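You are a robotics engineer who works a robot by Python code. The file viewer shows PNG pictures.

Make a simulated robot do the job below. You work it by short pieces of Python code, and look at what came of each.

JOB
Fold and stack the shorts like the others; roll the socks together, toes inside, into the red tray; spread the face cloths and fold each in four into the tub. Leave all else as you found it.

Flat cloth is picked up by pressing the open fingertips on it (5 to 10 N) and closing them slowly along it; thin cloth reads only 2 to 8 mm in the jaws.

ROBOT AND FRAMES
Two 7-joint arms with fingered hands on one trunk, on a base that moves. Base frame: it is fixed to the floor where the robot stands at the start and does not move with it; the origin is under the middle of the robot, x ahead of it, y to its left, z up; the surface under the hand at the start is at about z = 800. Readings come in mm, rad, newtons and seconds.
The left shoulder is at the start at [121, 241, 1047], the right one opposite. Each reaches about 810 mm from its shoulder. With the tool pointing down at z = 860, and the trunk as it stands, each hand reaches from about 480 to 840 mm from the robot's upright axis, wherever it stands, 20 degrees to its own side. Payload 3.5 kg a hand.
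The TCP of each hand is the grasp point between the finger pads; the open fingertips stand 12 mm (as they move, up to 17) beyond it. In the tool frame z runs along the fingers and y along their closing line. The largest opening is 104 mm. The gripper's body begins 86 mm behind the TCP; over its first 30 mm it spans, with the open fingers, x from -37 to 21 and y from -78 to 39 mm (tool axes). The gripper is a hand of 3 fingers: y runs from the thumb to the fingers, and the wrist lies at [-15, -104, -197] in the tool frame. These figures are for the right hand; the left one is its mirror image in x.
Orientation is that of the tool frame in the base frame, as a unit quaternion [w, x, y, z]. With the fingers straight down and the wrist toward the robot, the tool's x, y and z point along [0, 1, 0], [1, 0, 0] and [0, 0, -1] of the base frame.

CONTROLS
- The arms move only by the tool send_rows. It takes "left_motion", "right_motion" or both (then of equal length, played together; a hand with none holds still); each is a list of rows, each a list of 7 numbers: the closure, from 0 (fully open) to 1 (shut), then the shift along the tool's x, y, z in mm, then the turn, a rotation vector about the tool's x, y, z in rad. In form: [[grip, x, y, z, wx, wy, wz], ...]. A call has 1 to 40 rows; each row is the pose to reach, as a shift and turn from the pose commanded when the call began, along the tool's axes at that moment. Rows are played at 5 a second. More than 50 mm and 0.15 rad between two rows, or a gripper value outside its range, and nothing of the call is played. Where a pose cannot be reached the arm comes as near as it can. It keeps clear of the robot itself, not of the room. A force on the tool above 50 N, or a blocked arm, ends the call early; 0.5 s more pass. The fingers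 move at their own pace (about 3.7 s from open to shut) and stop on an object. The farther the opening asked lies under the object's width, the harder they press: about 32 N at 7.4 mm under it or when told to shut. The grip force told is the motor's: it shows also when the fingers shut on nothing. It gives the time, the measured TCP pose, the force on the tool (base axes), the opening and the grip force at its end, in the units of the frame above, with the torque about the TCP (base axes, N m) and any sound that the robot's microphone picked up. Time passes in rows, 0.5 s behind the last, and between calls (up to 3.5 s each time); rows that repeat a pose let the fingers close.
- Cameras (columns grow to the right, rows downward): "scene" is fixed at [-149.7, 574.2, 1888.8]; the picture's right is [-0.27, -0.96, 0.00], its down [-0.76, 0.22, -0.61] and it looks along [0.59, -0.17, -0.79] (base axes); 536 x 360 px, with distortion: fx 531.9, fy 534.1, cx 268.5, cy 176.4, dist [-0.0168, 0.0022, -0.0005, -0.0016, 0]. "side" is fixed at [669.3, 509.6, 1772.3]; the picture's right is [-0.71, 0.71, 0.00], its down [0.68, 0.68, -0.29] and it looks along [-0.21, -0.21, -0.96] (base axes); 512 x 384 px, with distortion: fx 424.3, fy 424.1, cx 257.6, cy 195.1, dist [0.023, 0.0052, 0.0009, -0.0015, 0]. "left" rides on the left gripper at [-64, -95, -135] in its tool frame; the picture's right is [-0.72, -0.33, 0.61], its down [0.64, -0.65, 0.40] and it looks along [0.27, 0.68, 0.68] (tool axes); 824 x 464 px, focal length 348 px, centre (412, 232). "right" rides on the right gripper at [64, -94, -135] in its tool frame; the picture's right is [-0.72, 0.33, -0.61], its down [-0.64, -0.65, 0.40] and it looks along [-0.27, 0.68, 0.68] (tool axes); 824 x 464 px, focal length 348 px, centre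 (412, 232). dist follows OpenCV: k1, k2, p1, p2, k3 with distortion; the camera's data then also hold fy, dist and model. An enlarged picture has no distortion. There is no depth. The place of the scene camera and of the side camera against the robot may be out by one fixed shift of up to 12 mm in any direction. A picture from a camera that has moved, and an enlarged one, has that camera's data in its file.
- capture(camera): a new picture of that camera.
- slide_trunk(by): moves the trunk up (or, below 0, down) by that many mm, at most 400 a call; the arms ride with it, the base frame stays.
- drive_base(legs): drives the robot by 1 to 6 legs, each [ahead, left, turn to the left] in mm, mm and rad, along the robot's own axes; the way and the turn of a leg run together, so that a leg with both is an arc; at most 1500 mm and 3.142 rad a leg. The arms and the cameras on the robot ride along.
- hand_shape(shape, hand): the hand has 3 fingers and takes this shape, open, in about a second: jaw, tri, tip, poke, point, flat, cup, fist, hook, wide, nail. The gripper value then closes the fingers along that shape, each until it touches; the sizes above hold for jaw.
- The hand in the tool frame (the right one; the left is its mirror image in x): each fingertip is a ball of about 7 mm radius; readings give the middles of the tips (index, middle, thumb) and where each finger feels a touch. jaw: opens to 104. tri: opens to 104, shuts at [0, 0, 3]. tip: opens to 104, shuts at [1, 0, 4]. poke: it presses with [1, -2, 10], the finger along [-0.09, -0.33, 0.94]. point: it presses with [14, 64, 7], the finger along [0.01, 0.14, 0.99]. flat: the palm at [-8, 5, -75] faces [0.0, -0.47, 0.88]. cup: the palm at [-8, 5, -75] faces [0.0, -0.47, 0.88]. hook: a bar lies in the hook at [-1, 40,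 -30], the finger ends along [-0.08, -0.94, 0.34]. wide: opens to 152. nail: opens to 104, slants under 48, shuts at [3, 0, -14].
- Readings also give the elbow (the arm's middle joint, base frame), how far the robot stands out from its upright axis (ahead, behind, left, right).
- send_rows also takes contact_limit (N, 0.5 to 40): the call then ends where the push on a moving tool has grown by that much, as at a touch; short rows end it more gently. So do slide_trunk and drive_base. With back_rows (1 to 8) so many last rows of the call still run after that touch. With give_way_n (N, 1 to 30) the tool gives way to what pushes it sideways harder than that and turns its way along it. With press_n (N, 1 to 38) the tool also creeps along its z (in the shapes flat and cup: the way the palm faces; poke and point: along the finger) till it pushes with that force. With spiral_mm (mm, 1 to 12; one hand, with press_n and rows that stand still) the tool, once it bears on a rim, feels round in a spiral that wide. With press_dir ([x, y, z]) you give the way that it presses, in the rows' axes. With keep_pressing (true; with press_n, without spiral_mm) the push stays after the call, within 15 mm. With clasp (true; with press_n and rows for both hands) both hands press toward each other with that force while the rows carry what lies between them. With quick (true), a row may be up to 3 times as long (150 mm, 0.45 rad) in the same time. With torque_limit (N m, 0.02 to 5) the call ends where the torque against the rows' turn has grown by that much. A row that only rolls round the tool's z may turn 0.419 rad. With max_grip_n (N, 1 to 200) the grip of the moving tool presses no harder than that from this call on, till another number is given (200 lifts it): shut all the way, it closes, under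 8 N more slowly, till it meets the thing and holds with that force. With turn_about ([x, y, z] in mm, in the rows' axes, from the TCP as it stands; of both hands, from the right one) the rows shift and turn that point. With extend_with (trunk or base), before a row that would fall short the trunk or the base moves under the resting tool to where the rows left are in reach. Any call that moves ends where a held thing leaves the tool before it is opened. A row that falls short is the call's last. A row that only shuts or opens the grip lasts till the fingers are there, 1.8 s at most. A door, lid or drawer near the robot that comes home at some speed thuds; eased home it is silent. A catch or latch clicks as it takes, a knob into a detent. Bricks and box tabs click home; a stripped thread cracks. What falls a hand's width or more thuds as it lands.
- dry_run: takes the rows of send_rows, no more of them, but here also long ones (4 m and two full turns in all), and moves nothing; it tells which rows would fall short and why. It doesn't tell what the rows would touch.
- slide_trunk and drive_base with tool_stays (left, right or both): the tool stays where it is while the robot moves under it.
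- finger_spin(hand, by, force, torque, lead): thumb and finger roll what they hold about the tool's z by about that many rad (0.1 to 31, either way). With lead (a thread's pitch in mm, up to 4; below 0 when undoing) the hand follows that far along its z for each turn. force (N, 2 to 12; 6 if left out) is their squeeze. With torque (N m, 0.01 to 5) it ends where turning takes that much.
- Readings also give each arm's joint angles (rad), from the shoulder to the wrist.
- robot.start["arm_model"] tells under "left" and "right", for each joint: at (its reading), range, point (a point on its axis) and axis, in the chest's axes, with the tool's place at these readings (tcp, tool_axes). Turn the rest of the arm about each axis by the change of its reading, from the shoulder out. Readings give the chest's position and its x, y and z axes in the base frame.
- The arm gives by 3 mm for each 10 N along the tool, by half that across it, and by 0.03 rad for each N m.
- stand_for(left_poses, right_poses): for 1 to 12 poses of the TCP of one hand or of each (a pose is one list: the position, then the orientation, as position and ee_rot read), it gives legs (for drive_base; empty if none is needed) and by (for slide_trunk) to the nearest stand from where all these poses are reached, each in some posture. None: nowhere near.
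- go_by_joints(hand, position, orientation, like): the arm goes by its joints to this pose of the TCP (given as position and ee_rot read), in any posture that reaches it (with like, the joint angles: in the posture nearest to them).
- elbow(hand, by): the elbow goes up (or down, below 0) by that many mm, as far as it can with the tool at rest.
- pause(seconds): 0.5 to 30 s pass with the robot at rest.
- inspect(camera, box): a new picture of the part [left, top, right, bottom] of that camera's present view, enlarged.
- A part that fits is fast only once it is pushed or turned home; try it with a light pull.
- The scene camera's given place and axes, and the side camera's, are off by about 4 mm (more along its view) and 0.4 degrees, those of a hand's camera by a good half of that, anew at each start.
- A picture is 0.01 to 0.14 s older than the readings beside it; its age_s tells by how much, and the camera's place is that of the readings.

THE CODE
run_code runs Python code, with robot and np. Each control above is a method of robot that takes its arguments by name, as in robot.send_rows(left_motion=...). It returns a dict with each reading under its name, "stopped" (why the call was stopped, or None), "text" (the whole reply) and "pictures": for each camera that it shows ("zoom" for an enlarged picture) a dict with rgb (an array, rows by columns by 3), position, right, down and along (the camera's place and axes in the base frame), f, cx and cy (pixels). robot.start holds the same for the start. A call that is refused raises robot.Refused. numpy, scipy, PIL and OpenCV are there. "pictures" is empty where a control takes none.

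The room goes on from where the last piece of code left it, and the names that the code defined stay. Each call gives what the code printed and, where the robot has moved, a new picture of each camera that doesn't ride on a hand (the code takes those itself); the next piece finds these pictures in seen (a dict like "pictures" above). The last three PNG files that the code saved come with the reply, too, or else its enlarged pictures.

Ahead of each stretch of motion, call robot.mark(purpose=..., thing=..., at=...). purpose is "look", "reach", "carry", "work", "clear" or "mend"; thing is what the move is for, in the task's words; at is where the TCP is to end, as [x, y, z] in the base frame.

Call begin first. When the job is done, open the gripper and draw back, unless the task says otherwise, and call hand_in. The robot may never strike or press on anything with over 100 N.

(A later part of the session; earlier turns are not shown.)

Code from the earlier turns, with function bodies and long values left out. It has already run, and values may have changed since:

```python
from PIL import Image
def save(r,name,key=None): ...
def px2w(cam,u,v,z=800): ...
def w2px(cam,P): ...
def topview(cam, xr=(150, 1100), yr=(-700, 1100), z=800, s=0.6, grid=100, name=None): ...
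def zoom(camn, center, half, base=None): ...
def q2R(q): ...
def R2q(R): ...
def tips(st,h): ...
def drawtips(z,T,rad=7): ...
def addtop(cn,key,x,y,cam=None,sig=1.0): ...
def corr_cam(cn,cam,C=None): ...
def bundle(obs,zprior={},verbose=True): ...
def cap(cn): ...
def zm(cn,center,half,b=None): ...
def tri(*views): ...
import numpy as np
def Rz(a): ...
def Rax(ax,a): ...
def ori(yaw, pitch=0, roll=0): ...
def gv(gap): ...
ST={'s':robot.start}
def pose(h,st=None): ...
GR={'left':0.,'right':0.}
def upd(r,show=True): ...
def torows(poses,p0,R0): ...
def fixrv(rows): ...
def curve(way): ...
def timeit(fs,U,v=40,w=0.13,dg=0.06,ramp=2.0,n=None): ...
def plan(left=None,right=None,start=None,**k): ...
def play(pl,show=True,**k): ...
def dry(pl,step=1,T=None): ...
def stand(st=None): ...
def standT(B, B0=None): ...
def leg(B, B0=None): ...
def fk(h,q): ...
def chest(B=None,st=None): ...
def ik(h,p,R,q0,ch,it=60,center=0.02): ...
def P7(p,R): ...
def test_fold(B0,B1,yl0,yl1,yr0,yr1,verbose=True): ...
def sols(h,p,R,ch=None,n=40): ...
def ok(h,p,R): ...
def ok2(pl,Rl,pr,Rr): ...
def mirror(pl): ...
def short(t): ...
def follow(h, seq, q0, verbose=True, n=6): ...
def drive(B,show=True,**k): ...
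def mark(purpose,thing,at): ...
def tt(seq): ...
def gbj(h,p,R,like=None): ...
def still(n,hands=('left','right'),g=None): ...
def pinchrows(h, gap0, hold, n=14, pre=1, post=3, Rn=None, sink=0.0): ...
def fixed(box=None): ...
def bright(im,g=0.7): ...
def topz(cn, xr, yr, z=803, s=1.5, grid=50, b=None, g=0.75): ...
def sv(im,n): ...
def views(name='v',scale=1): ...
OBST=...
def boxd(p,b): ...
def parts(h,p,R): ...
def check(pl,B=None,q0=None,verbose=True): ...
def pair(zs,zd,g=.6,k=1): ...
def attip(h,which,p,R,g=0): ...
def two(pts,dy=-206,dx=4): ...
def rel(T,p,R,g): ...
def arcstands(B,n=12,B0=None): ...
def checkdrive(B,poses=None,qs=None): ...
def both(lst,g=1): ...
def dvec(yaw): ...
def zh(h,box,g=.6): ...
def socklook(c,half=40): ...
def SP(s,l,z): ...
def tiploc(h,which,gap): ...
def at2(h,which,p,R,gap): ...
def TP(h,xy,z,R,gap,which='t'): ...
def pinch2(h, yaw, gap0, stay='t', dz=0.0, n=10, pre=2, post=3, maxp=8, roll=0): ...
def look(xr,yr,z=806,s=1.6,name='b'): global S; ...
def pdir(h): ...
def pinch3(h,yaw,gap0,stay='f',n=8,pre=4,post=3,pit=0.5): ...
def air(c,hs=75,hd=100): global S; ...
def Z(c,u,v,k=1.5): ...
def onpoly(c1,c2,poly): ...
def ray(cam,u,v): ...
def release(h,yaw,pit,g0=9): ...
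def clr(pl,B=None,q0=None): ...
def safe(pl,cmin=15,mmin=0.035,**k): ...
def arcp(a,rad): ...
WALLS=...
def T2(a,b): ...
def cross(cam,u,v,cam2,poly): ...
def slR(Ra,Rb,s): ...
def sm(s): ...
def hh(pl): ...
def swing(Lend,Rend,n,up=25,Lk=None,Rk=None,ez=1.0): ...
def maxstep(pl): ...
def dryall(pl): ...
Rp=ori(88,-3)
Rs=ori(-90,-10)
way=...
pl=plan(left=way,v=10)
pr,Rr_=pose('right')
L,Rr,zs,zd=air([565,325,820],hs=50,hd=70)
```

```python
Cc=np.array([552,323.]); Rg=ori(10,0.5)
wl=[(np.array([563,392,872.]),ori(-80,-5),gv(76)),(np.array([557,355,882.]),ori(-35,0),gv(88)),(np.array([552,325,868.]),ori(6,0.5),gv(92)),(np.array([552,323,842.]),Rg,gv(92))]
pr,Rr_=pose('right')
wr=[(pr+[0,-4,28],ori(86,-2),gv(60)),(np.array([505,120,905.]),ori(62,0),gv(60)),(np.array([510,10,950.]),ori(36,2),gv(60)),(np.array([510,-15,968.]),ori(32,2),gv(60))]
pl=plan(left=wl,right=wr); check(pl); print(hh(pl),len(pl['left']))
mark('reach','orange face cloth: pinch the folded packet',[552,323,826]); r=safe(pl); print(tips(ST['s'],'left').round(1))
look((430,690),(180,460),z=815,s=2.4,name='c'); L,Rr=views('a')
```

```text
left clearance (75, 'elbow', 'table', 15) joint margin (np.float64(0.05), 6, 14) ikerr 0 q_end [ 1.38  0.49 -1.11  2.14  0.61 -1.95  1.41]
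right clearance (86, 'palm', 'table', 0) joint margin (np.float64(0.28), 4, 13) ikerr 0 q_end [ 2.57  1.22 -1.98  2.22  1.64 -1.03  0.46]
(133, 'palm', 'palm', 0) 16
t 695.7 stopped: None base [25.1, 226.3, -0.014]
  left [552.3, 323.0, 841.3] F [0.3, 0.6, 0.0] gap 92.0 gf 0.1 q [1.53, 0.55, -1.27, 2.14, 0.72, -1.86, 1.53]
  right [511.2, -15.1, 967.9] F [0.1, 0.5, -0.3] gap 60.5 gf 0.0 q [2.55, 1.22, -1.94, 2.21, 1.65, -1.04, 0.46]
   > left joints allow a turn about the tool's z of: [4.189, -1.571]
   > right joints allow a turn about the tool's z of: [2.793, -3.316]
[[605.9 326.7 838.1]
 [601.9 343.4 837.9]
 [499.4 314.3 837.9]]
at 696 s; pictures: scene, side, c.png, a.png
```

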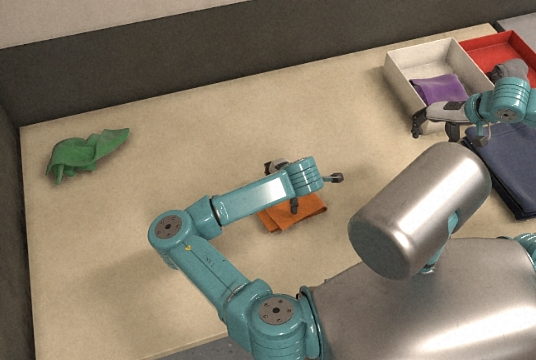

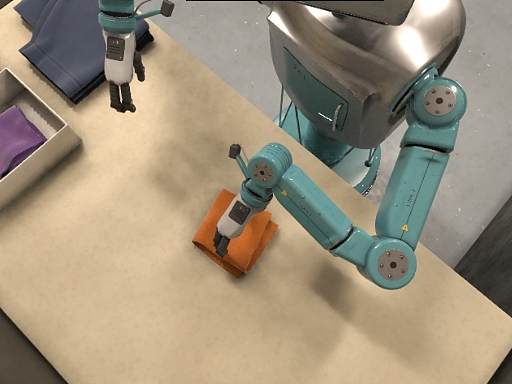

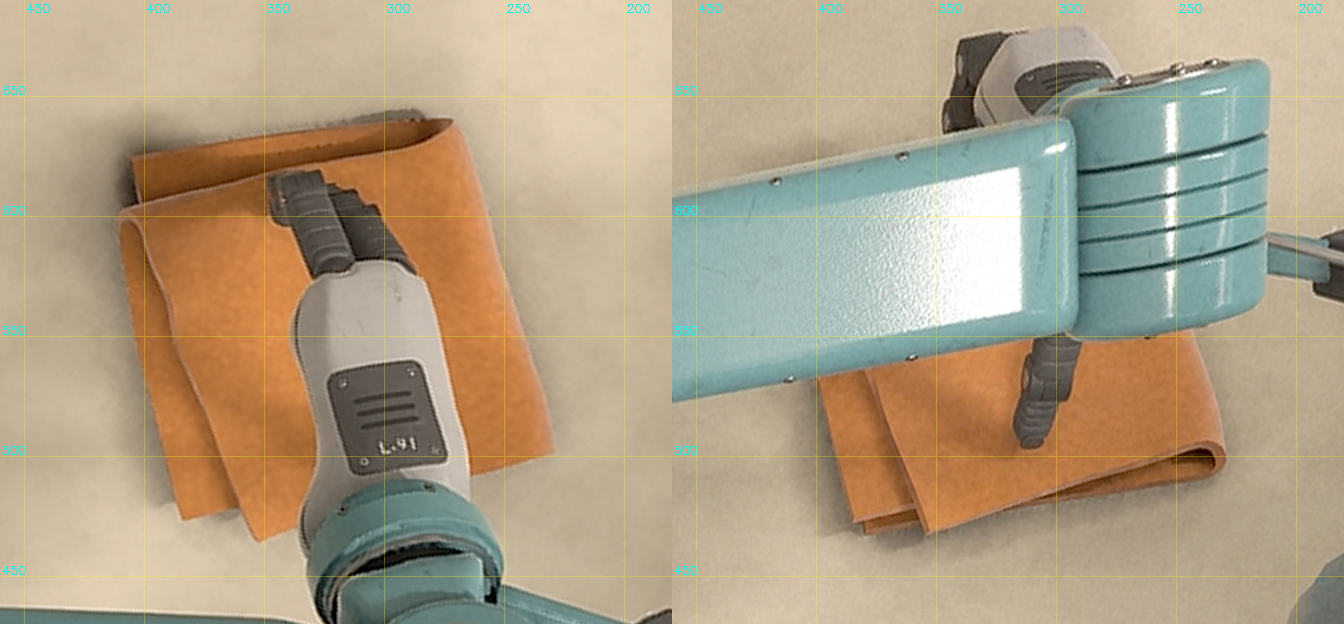

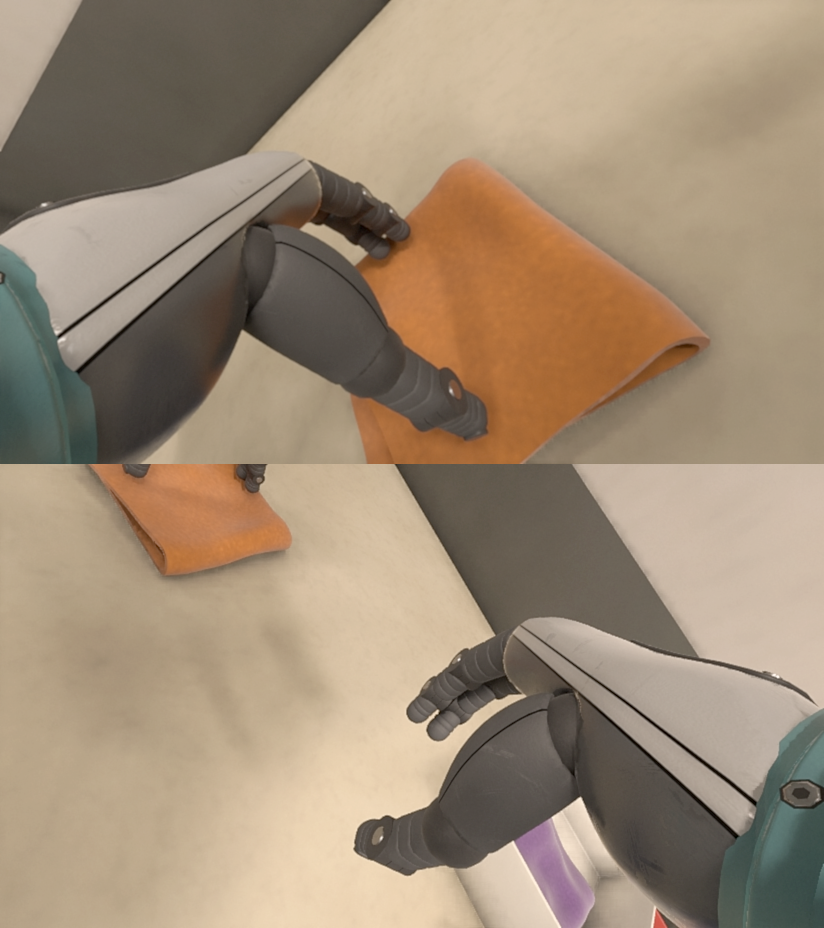

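```python
pl=plan(left=[(np.array([550.5,322,830.]),ori(10,0.3),gv(92))]); r=safe(pl,show=False)
pl={'left':pinch3('left',10,92,'c',n=15,pre=3,post=2,pit=0.6)}
r=play(pl,press_n=8,press_dir=pdir('left'),max_grip_n=18)
p,R=pose('left')
pl=plan(left=[(p+[0,0,20],R,1.0),(p+[14,0,75],R,1.0)],v=14); mark('carry','orange face cloth to the tub',[786,-211,842]); r=safe(pl,mmin=0.02)
L,Rr,zs,zd=air([560,320,870],hs=55,hd=70)
```

```text
t 703.2 stopped: None base [25.1, 226.3, -0.014]
  left [551.2, 321.5, 822.6] F [2.1, 0.3, 7.6] gap 24.6 gf 18.2 q [1.48, 0.55, -1.3, 2.14, 0.66, -1.84, 1.55]
  right [510.9, -15.2, 967.9] F [0.2, 0.4, -0.3] gap 60.5 gf 0.1 q [2.55, 1.22, -1.94, 2.21, 1.65, -1.04, 0.45]
   > left joints allow a turn about the tool's z of: [4.189, -1.396]
t 705.5 stopped: None base [25.1, 226.3, -0.014]
  left [565.0, 322.2, 892.9] F [0.3, 0.6, -1.0] gap 20.9 gf 17.7 q [1.77, 0.55, -1.35, 2.08, 0.94, -1.81, 1.57]
  right [511.2, -15.0, 967.9] F [0.1, -0.2, 0.1] gap 60.5 gf 0.0 q [2.54, 1.22, -1.94, 2.21, 1.64, -1.04, 0.45]
   > left joints allow a turn about the tool's z of: [4.014, -2.094]
at 706 s; pictures: scene, side, a.png, b.png
```

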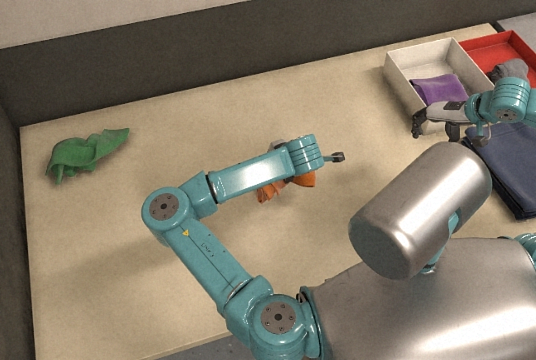

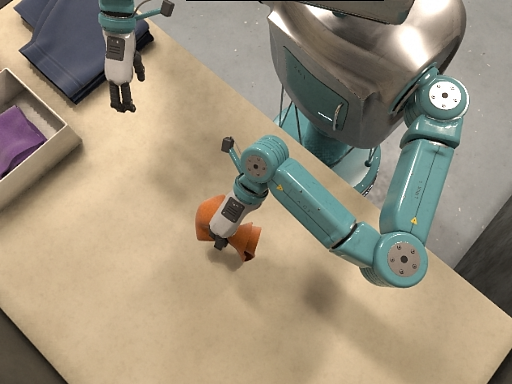

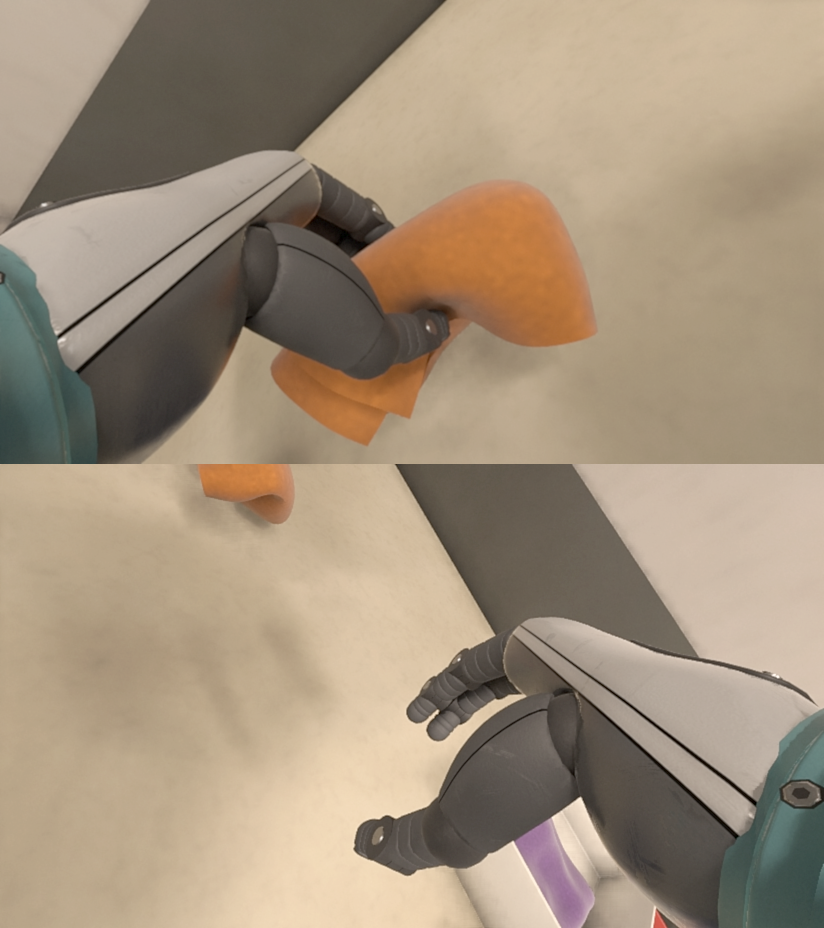

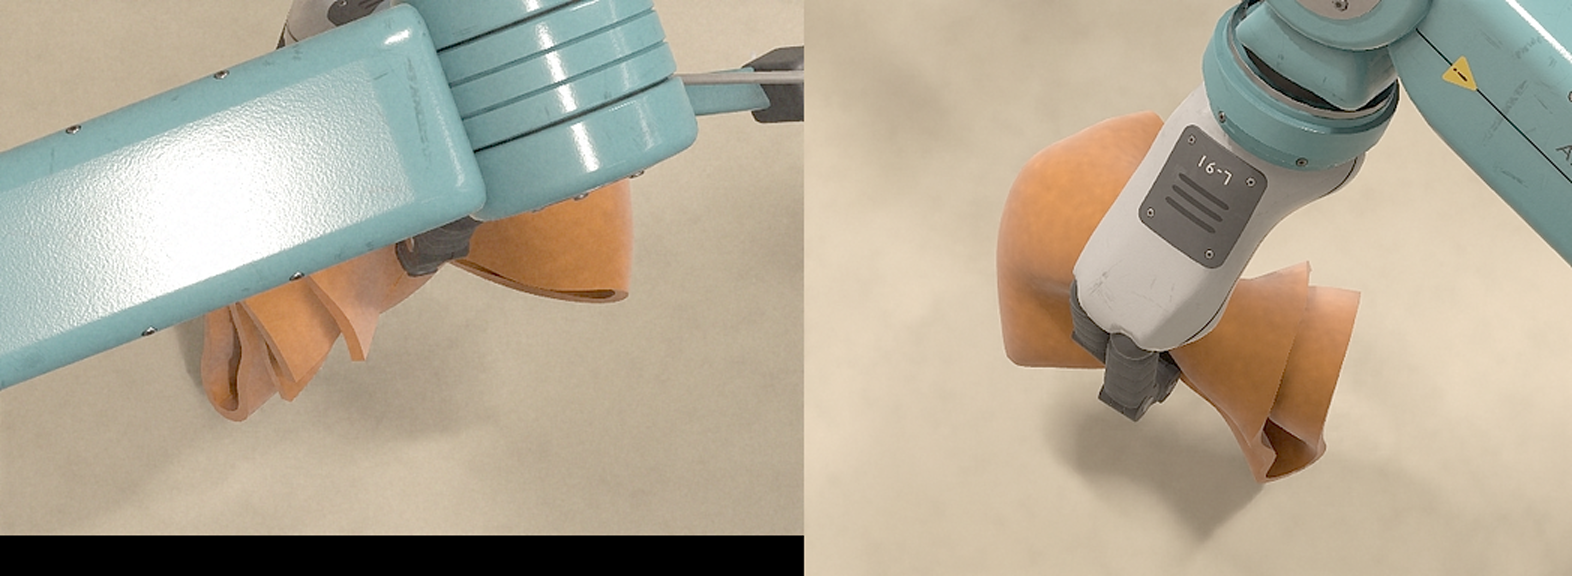

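```python
BT=(26,-80,-22)
R_,t_=standT(BT,stand()); pT=R_@np.array([786,-211,985.])+t_; RT=R_@ori(2.8,0)
p,R=pose('left')
pl=plan(left=[((p+pT)/2+[0,0,15],ori(16,0),1.0),(pT,RT,1.0)],v=28); q=check(pl)
checkdrive(BT,poses={'left':(pT,RT),'right':pose('right')},qs={'left':q['left'],'right':ST['s']['right_joint angles']})
r=safe(pl,show=False,mmin=0.02); r=drive(BT)
L,Rr,zs,zd=air([786,-211,900],hs=60,hd=80)
```

```text
left clearance (154, 'palm', 'table', 0) joint margin (np.float64(0.2), 6, 0) ikerr 0 q_end [ 2.    0.18 -1.33  0.78  0.94 -1.51  0.97]
drive clearance (73, 'left', 'tcp', 'tub') base x max (edge-corrected) 44
t 711.4 stopped: None base [27.8, -86.8, -0.397]
  left [783.7, -225.3, 985.7] F [0.5, 0.9, -0.5] gap 20.7 gf 18.8 q [1.99, 0.18, -1.3, 0.8, 0.91, -1.52, 0.98]
  right [386.7, -489.8, 967.6] F [0.4, -0.9, -0.3] gap 60.5 gf 0.0 q [2.54, 1.22, -1.94, 2.21, 1.64, -1.04, 0.45]
at 711 s; pictures: scene, side, a.png, b.png
```

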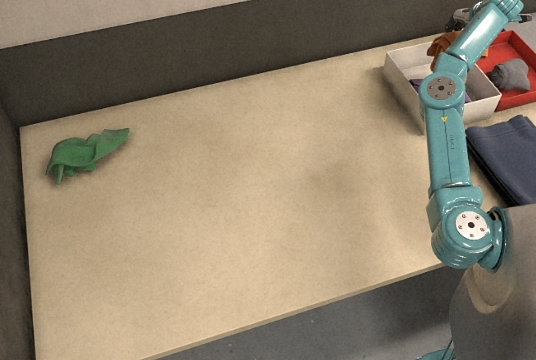

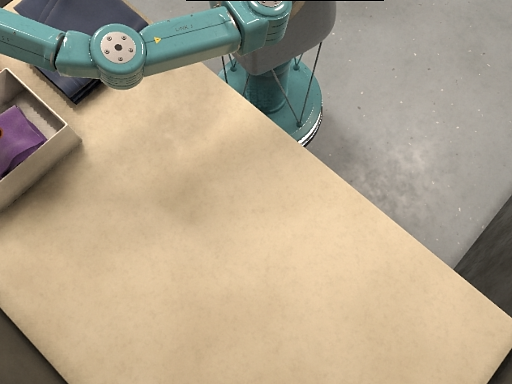

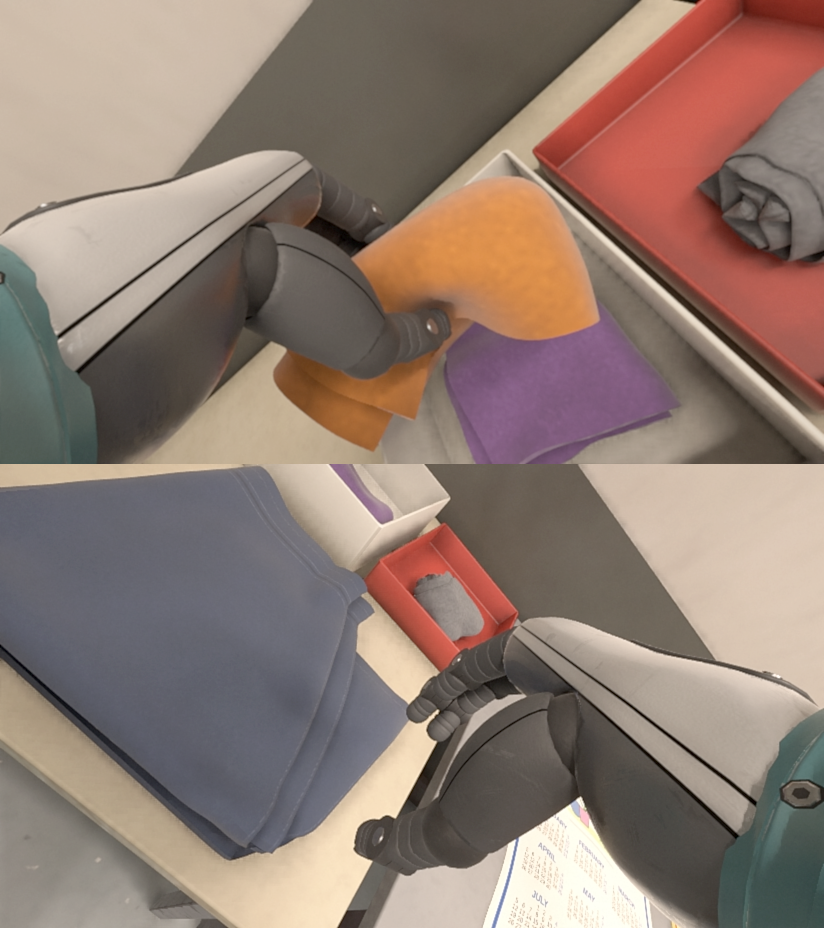

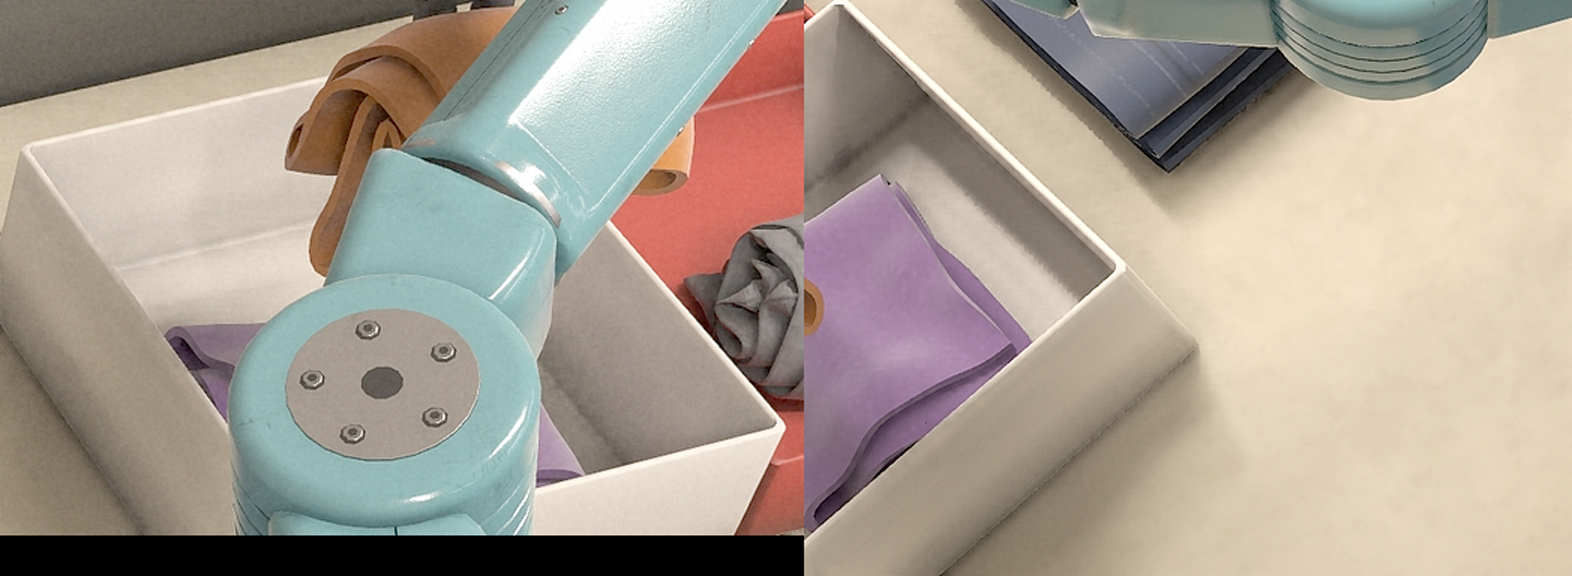

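```python
p,R=pose('left')
w=tri(Z(zs,318,268),Z(zd,818,305)); print(w, (w[0]-p).round(0))
# the same point in the earlier pose, by the scene ray at a few heights
for z in (900,915,930): print((px2w(zs,*Z(zs,318,270)[1:],z)-p).round(0))
print((px2w(zs,*Z(zs,290,168)[1:],955)-p).round(0))
```

```text
(array([ 769. , -157.7,  932.8]), [3.6, 3.6]) [-15.  68. -53.]
[ 14.  48. -86.]
[ -1.  59. -71.]
[-15.  70. -56.]
[ 20.  72. -31.]
at 711 s; pictures: none, as the robot has not moved
```

```python
OBST.pop('tub'); OBST.update(WALLS)
way=[(np.array(p_,float),ori(2.8,pt),1.0) for p_,pt in[((830,-218,935),10),((846,-215,900),14),((842,-215,884),13),((812,-215,872),8),((786,-215,861),2),((784,-215,848),0)]]
pl=plan(left=way,v=15); print(len(pl['left'])); check(pl)
if dryall(pl):
    mark('carry','orange face cloth into the tub',way[-1][0]); r=safe(pl,cmin=5)
    L,Rr,zs,zd=air([790,-211,850],hs=55,hd=70)
```

```text
16
left clearance (65, 'cam', 'tubN', 15) joint margin (np.float64(0.5), 6, 0) ikerr 0 q_end [ 1.75  0.29 -1.39  0.99  0.82 -1.37  1.16]
every row is in reach
left fingertips at the last pose, as now bent (base frame): [[801.0, -219.0, 844.0], [800.0, -201.0, 845.0], [770.0, -218.0, 846.0]]
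t 715.1 stopped: None base [27.7, -87.3, -0.397]
  left [783.5, -216.1, 851.0] F [1.5, -0.2, 5.6] gap 19.3 gf 17.7 q [1.75, 0.28, -1.37, 0.98, 0.81, -1.38, 1.16]
  right [386.1, -490.1, 967.8] F [0.3, -0.5, -0.1] gap 60.5 gf 0.1 q [2.54, 1.22, -1.94, 2.21, 1.64, -1.04, 0.45]
   > left joints allow a turn about the tool's z of: [1.222, -0.524]
at 715 s; pictures: scene, side, a.png, b.png
```

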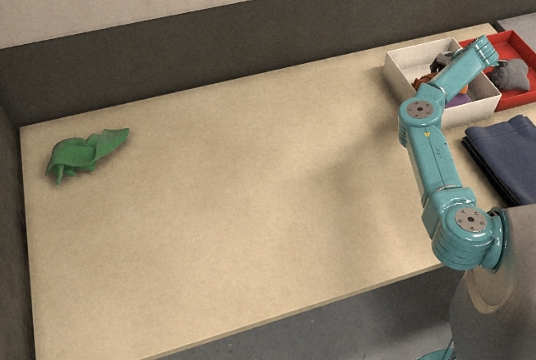

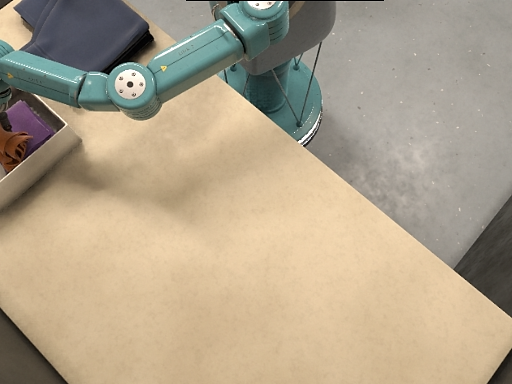

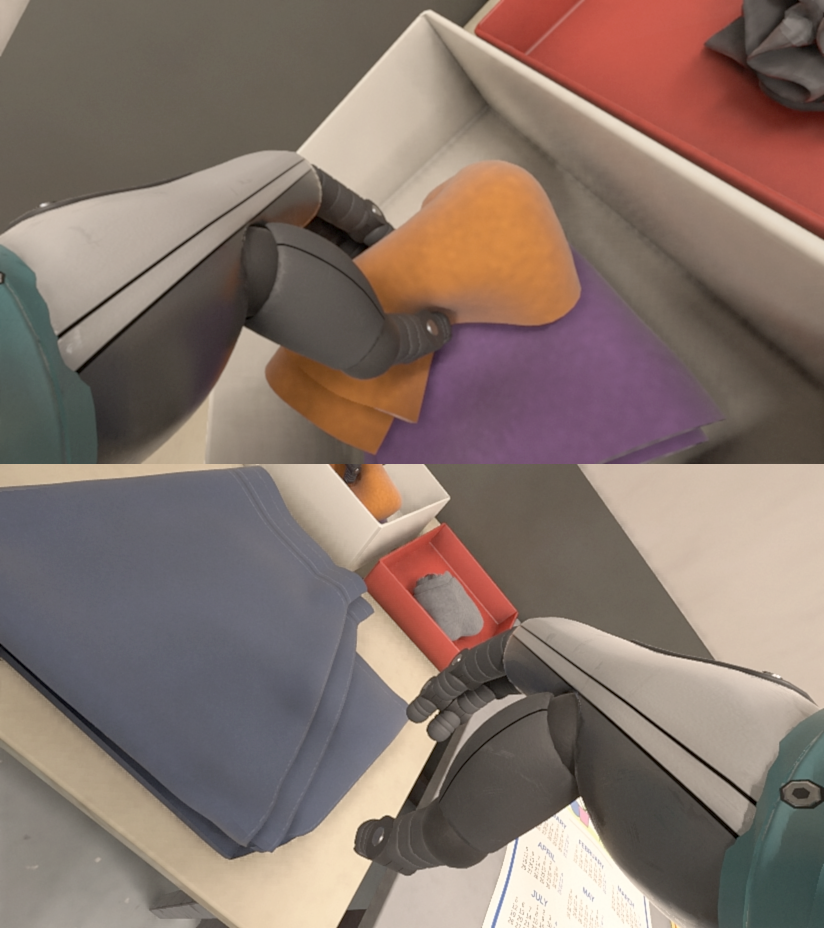

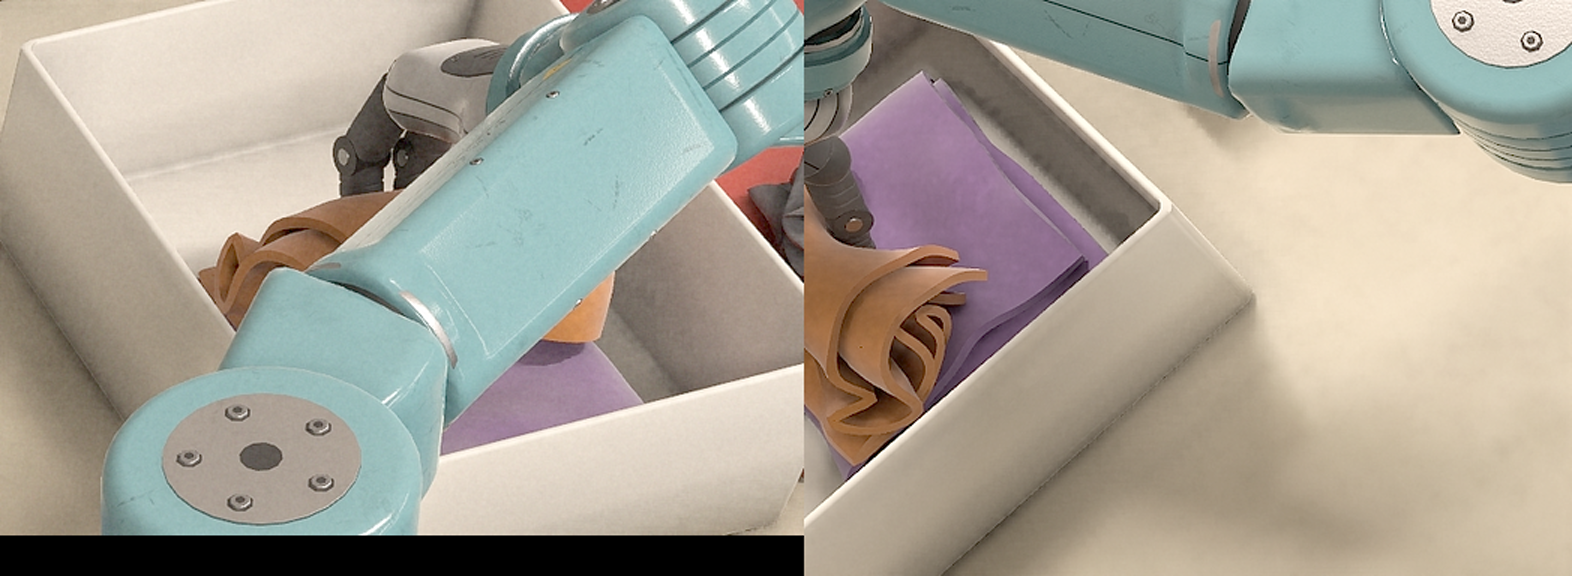

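```python
zl=zh('left',[330,230,630,440]); zr=zh('right',[310,0,430,68]); zd=corr_cam('side',robot.inspect(camera='side',box=[0,118,64,174])['pictures']['zoom'])
f_=lambda z,w,h: np.array(Image.fromarray(bright(z['rgb'],.7)).resize((w,h)))
sv(np.hstack([f_(zl,900,507),f_(zr,900,507)]),'a.png'); sv(f_(zd,1000,750),'b.png'); print(tips(ST['s'],'left').round(1),ST['s']['left_moment'])
```

```text
[[ 799.4 -219.9  848.5]
 [ 798.7 -205.1  848.2]
 [ 768.8 -219.5  849.1]] [-0.09, 0.09, -0.04]
at 715 s; pictures: a.png, b.png
```

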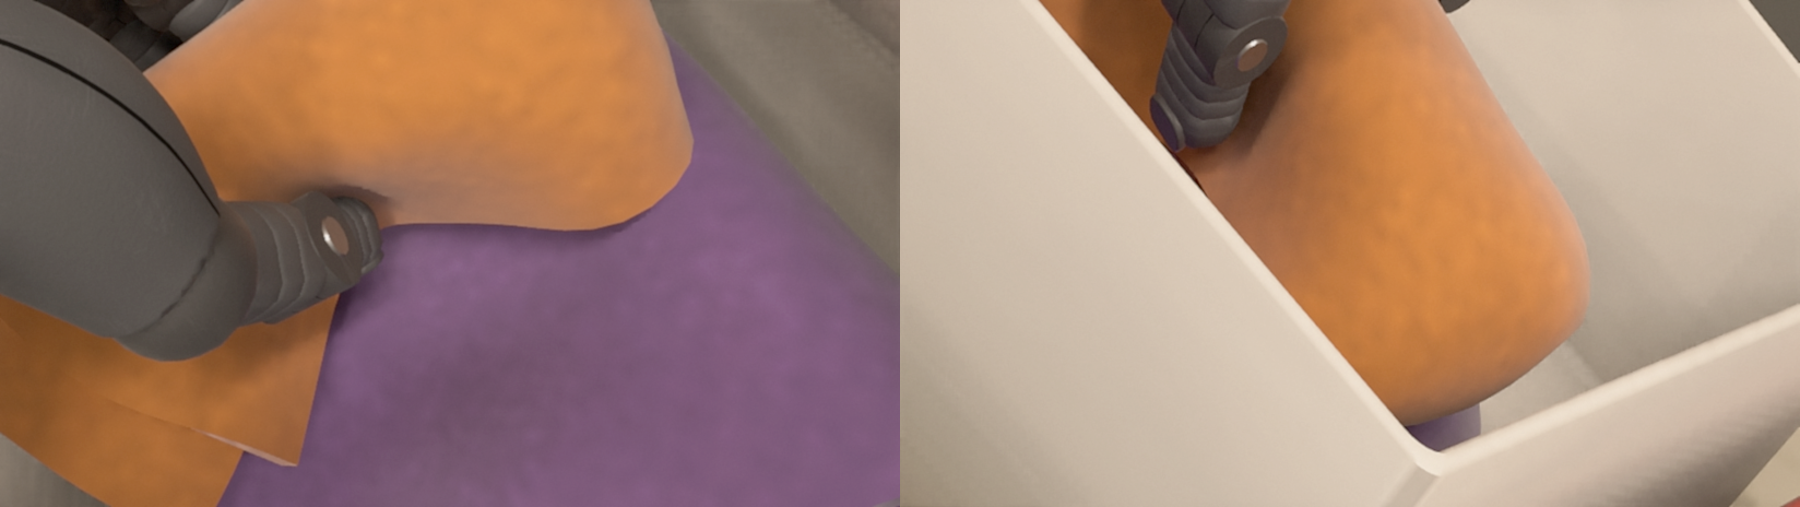

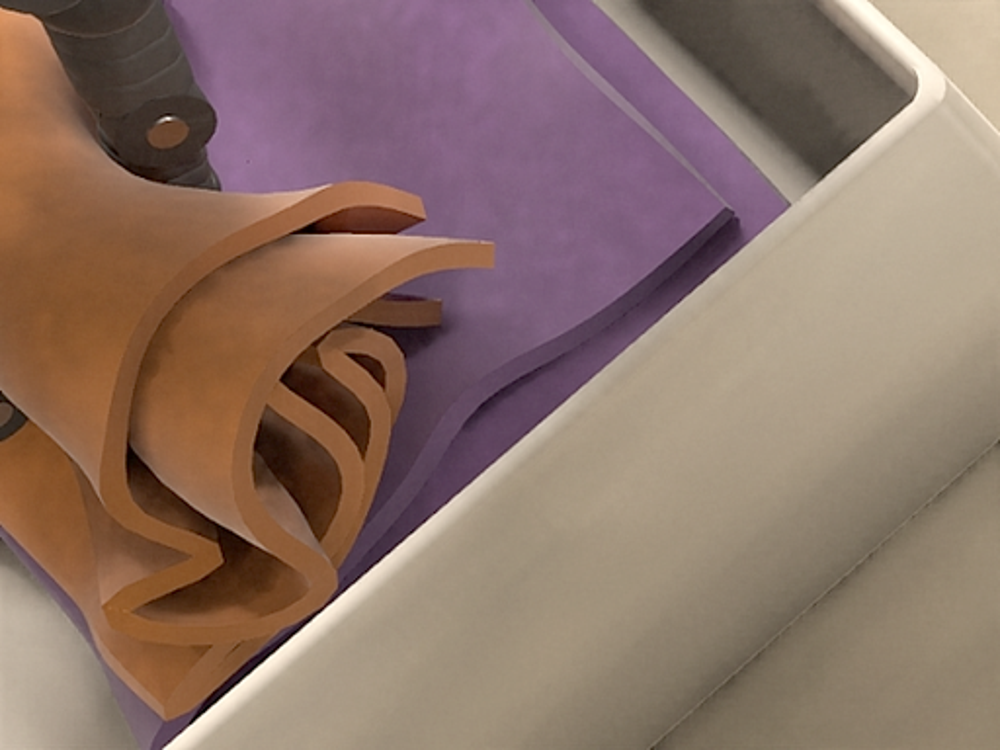

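```python
p,R=pose('left')
pl=plan(left=[(p+[6,0,7],R,1.0),(p+[30,1,6],R,1.0),(p+[40,1,0],R,1.0)],v=9); check(pl)
mark('carry','orange face cloth into the tub',pl['left'][-1][0]); r=safe(pl,cmin=5)
zl=zh('left',[330,230,630,440]); zs=zm('scene',[800,-200,850],40); zd=corr_cam('side',robot.inspect(camera='side',box=[0,118,64,184])['pictures']['zoom'])
sv(np.hstack([f_(zl,900,507),f_(zs,755,507)]),'a.png'); sv(f_(zd,1000,750),'b.png'); print(tips(ST['s'],'left').round(1),ST['s']['left_moment'])
```

```text
left clearance (70, 'cam', 'tubN', 0) joint margin (np.float64(0.54), 2, 6) ikerr 0 q_end [ 1.78  0.14 -1.35  0.59  0.84 -1.23  0.96]
t 717.0 stopped: None base [27.7, -87.3, -0.397]
  left [823.6, -213.6, 849.5] F [-1.6, 0.5, 4.0] gap 19.1 gf 18.1 q [1.78, 0.13, -1.34, 0.57, 0.83, -1.23, 0.95]
  right [386.1, -490.0, 968.0] F [0.3, -0.7, 0.1] gap 60.5 gf 0.1 q [2.54, 1.22, -1.94, 2.21, 1.64, -1.04, 0.45]
   > left joints allow a turn about the tool's z of: [0.873, -0.175]
[[ 841.  -218.3  845.6]
 [ 838.8 -202.3  845.8]
 [ 810.  -215.9  848.2]] [-0.01, 0.04, 0.03]
at 717 s; pictures: scene, side, a.png, b.png
```

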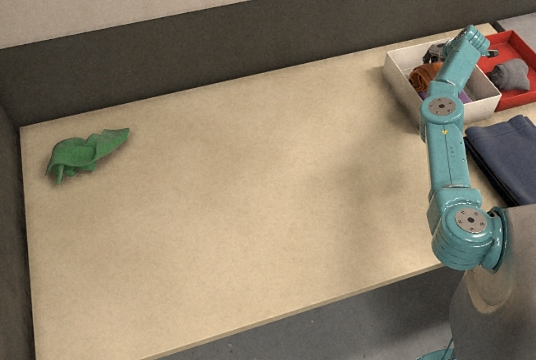

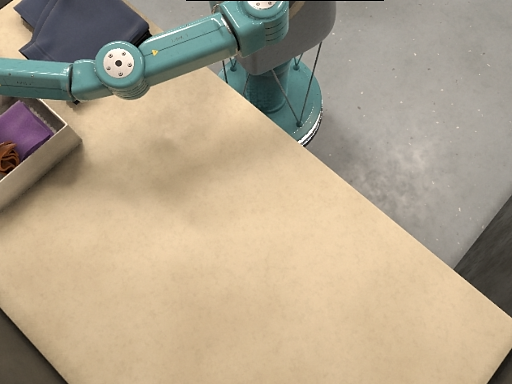

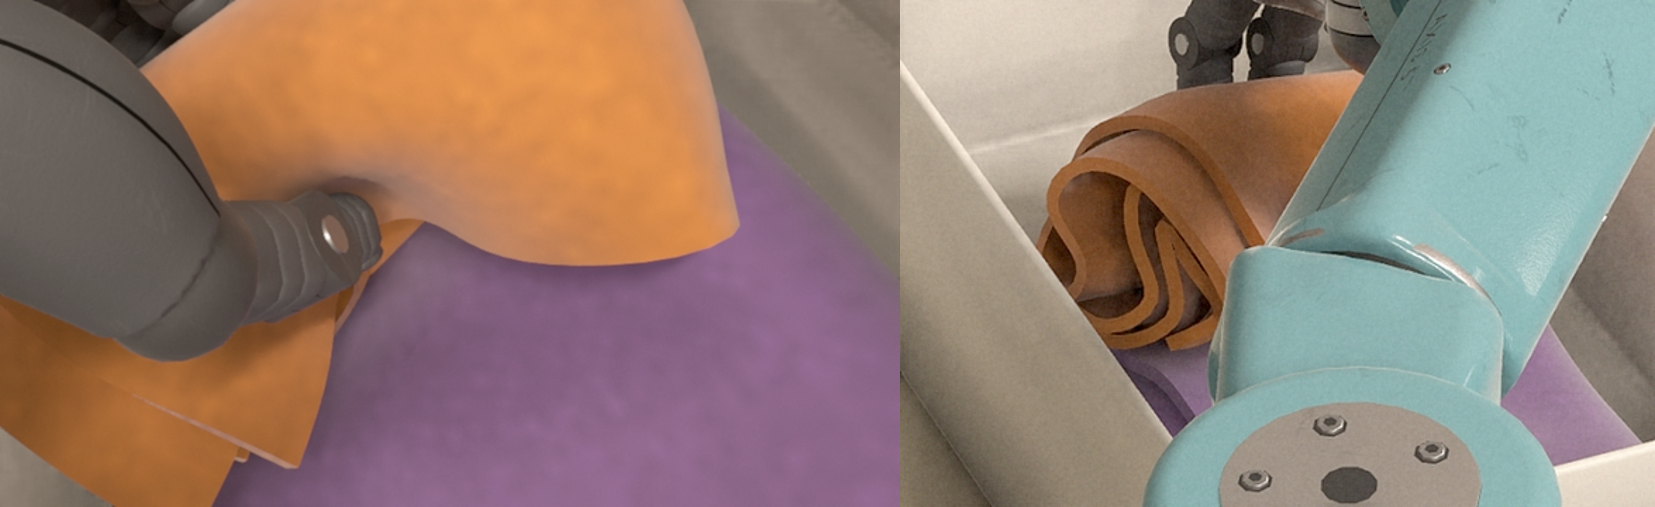

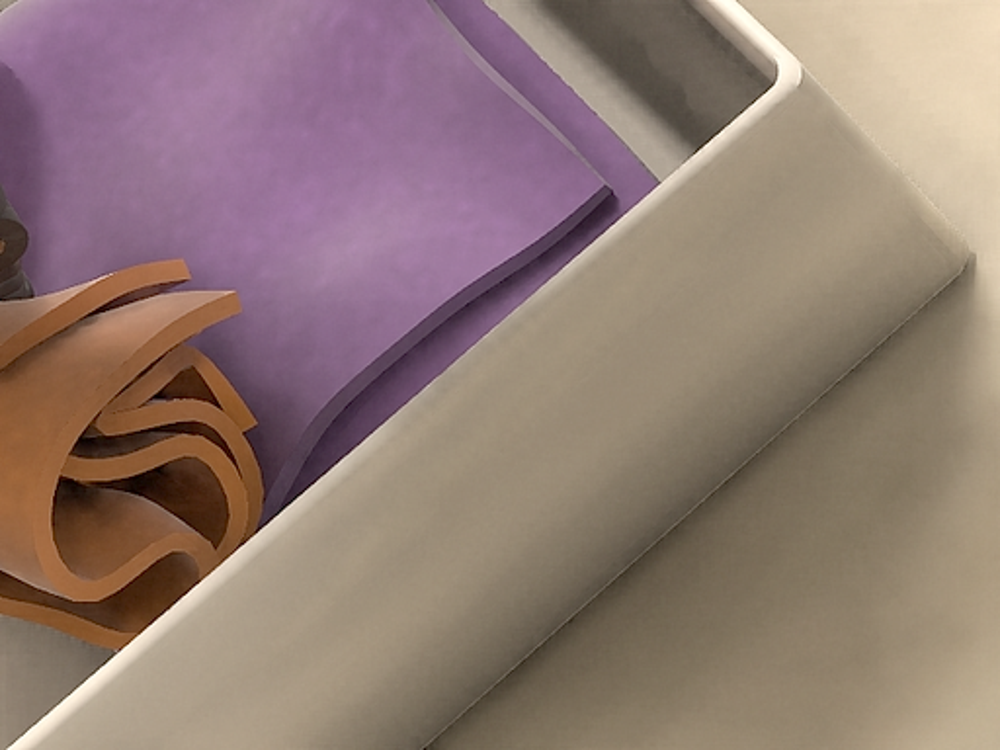

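```python
p,R=pose('left')
pl=plan(left=[(p+[-4,0,5],R,1.0),(p+[-14,-1,4],R,1.0),(p+[-16,-1,0],R,1.0)],v=8); r=safe(pl,cmin=5,show=False)
p,R=pose('left'); f=p+R@tiploc('left','f',19)
gl=[24,29,34,40,46,52,58,64,70,76,82,88,93,98]
rows=[at2('left','f',f+[4*i/13,0,0],R,g) for i,g in enumerate(gl)]
mark('work','orange face cloth: flatten it in the tub',rows[-1][0]-[0,0,8])
r=play({'left':rows},press_n=4,press_dir=pdir('left')); print(tips(ST['s'],'left').round(1),ST['s']['left_moment'])
zl=zh('left',[300,150,700,464]); zs=zm('scene',[800,-200,850],45); zd=corr_cam('side',robot.inspect(camera='side',box=[0,108,74,184])['pictures']['zoom'])
sv(np.hstack([f_(zl,900,507),f_(zs,755,507)]),'a.png'); sv(f_(zd,1000,750),'b.png')
```

```text
t 721.7 stopped: None base [27.7, -87.3, -0.397]
  left [772.1, -217.4, 848.2] F [1.3, 0.8, 1.0] gap 95.2 gf 0.0 q [1.73, 0.3, -1.34, 1.06, 0.78, -1.43, 1.19]
  right [386.5, -490.0, 967.8] F [0.4, -0.5, -0.2] gap 60.5 gf 0.0 q [2.54, 1.22, -1.94, 2.21, 1.64, -1.04, 0.45]
   > left joints allow a turn about the tool's z of: [1.396, -0.524]
[[ 828.4 -220.9  844.3]
 [ 828.6 -204.5  843.7]
 [ 716.6 -220.5  846.4]] [-0.1, 0.12, -0.04]
at 722 s; pictures: scene, side, a.png, b.png
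```

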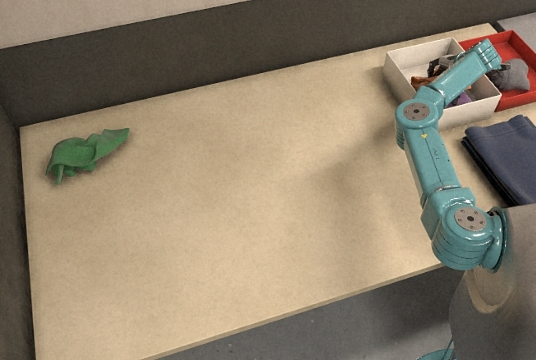

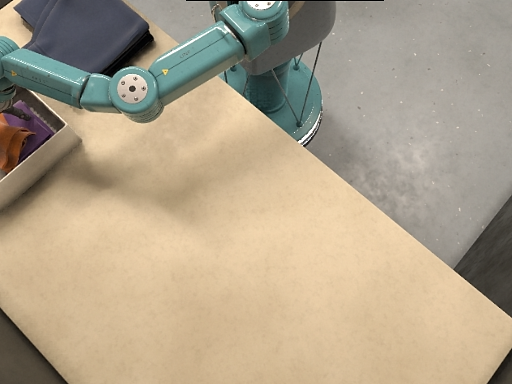

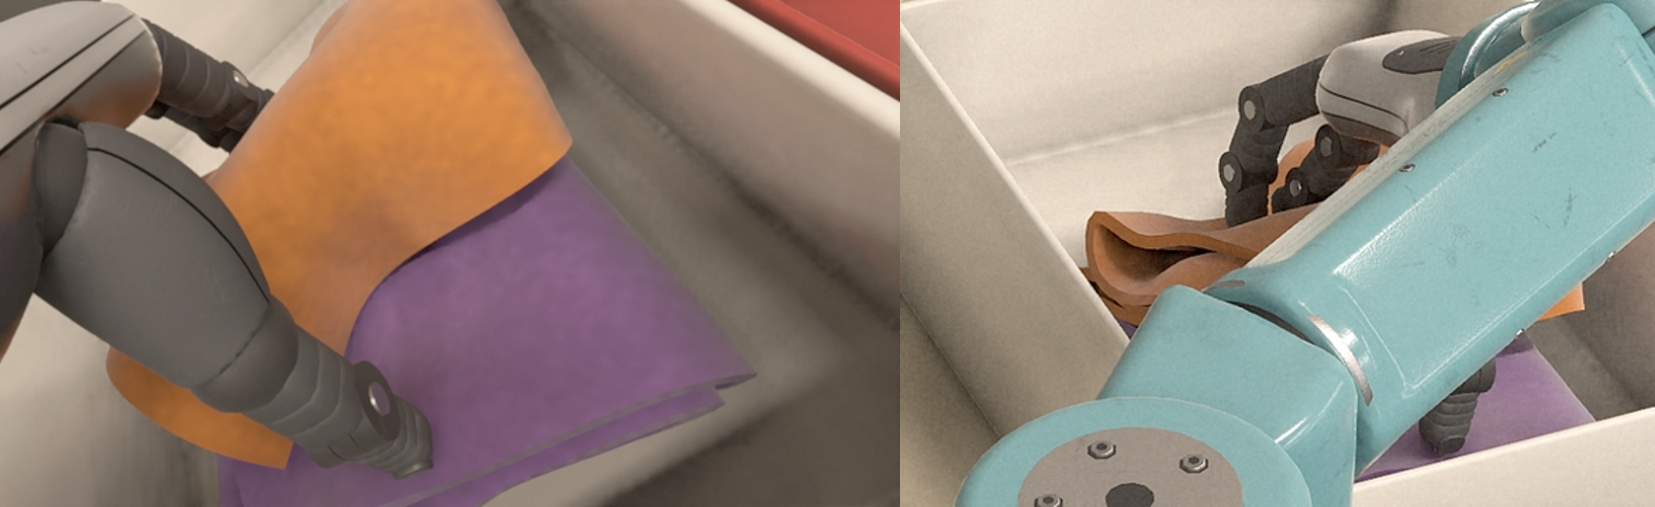

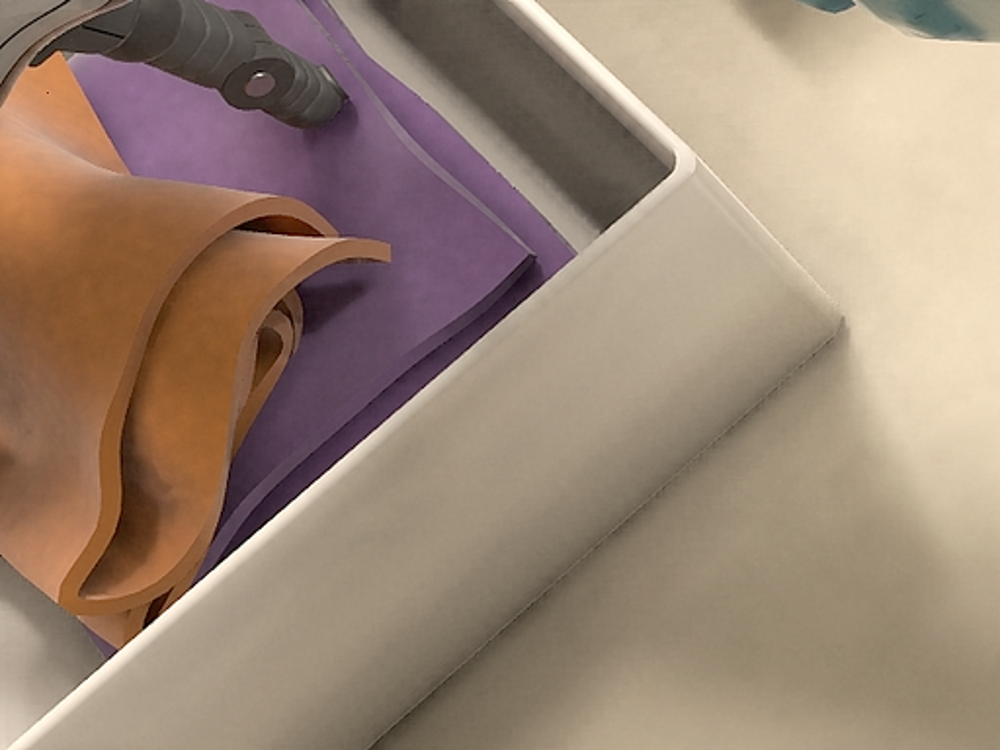

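```python
p,R=pose('left')
pl=plan(left=[(p+[4,0,30],R,gv(100)),(p+[4,0,95],R,gv(100))],v=20)
mark('mend','orange face cloth',pl['left'][-1][0]); r=safe(pl,cmin=5)
L,Rr,zs,zd=air([800,-211,850],hs=45,hd=55)
sv(topz('left',(680,910),(-320,-100),z=835,s=3,grid=25),'c.png')
```

```text
t 724.3 stopped: None base [27.7, -87.3, -0.397]
  left [776.3, -215.7, 943.0] F [0.8, 0.2, -0.2] gap 95.2 gf 0.1 q [1.88, 0.26, -1.26, 0.97, 0.83, -1.55, 1.06]
  right [386.5, -490.1, 967.8] F [0.3, -0.9, -0.1] gap 60.5 gf 0.0 q [2.54, 1.22, -1.94, 2.21, 1.64, -1.04, 0.45]
   > left joints allow a turn about the tool's z of: [1.222, -0.524]
at 724 s; pictures: scene, side, a.png, b.png, c.png
```

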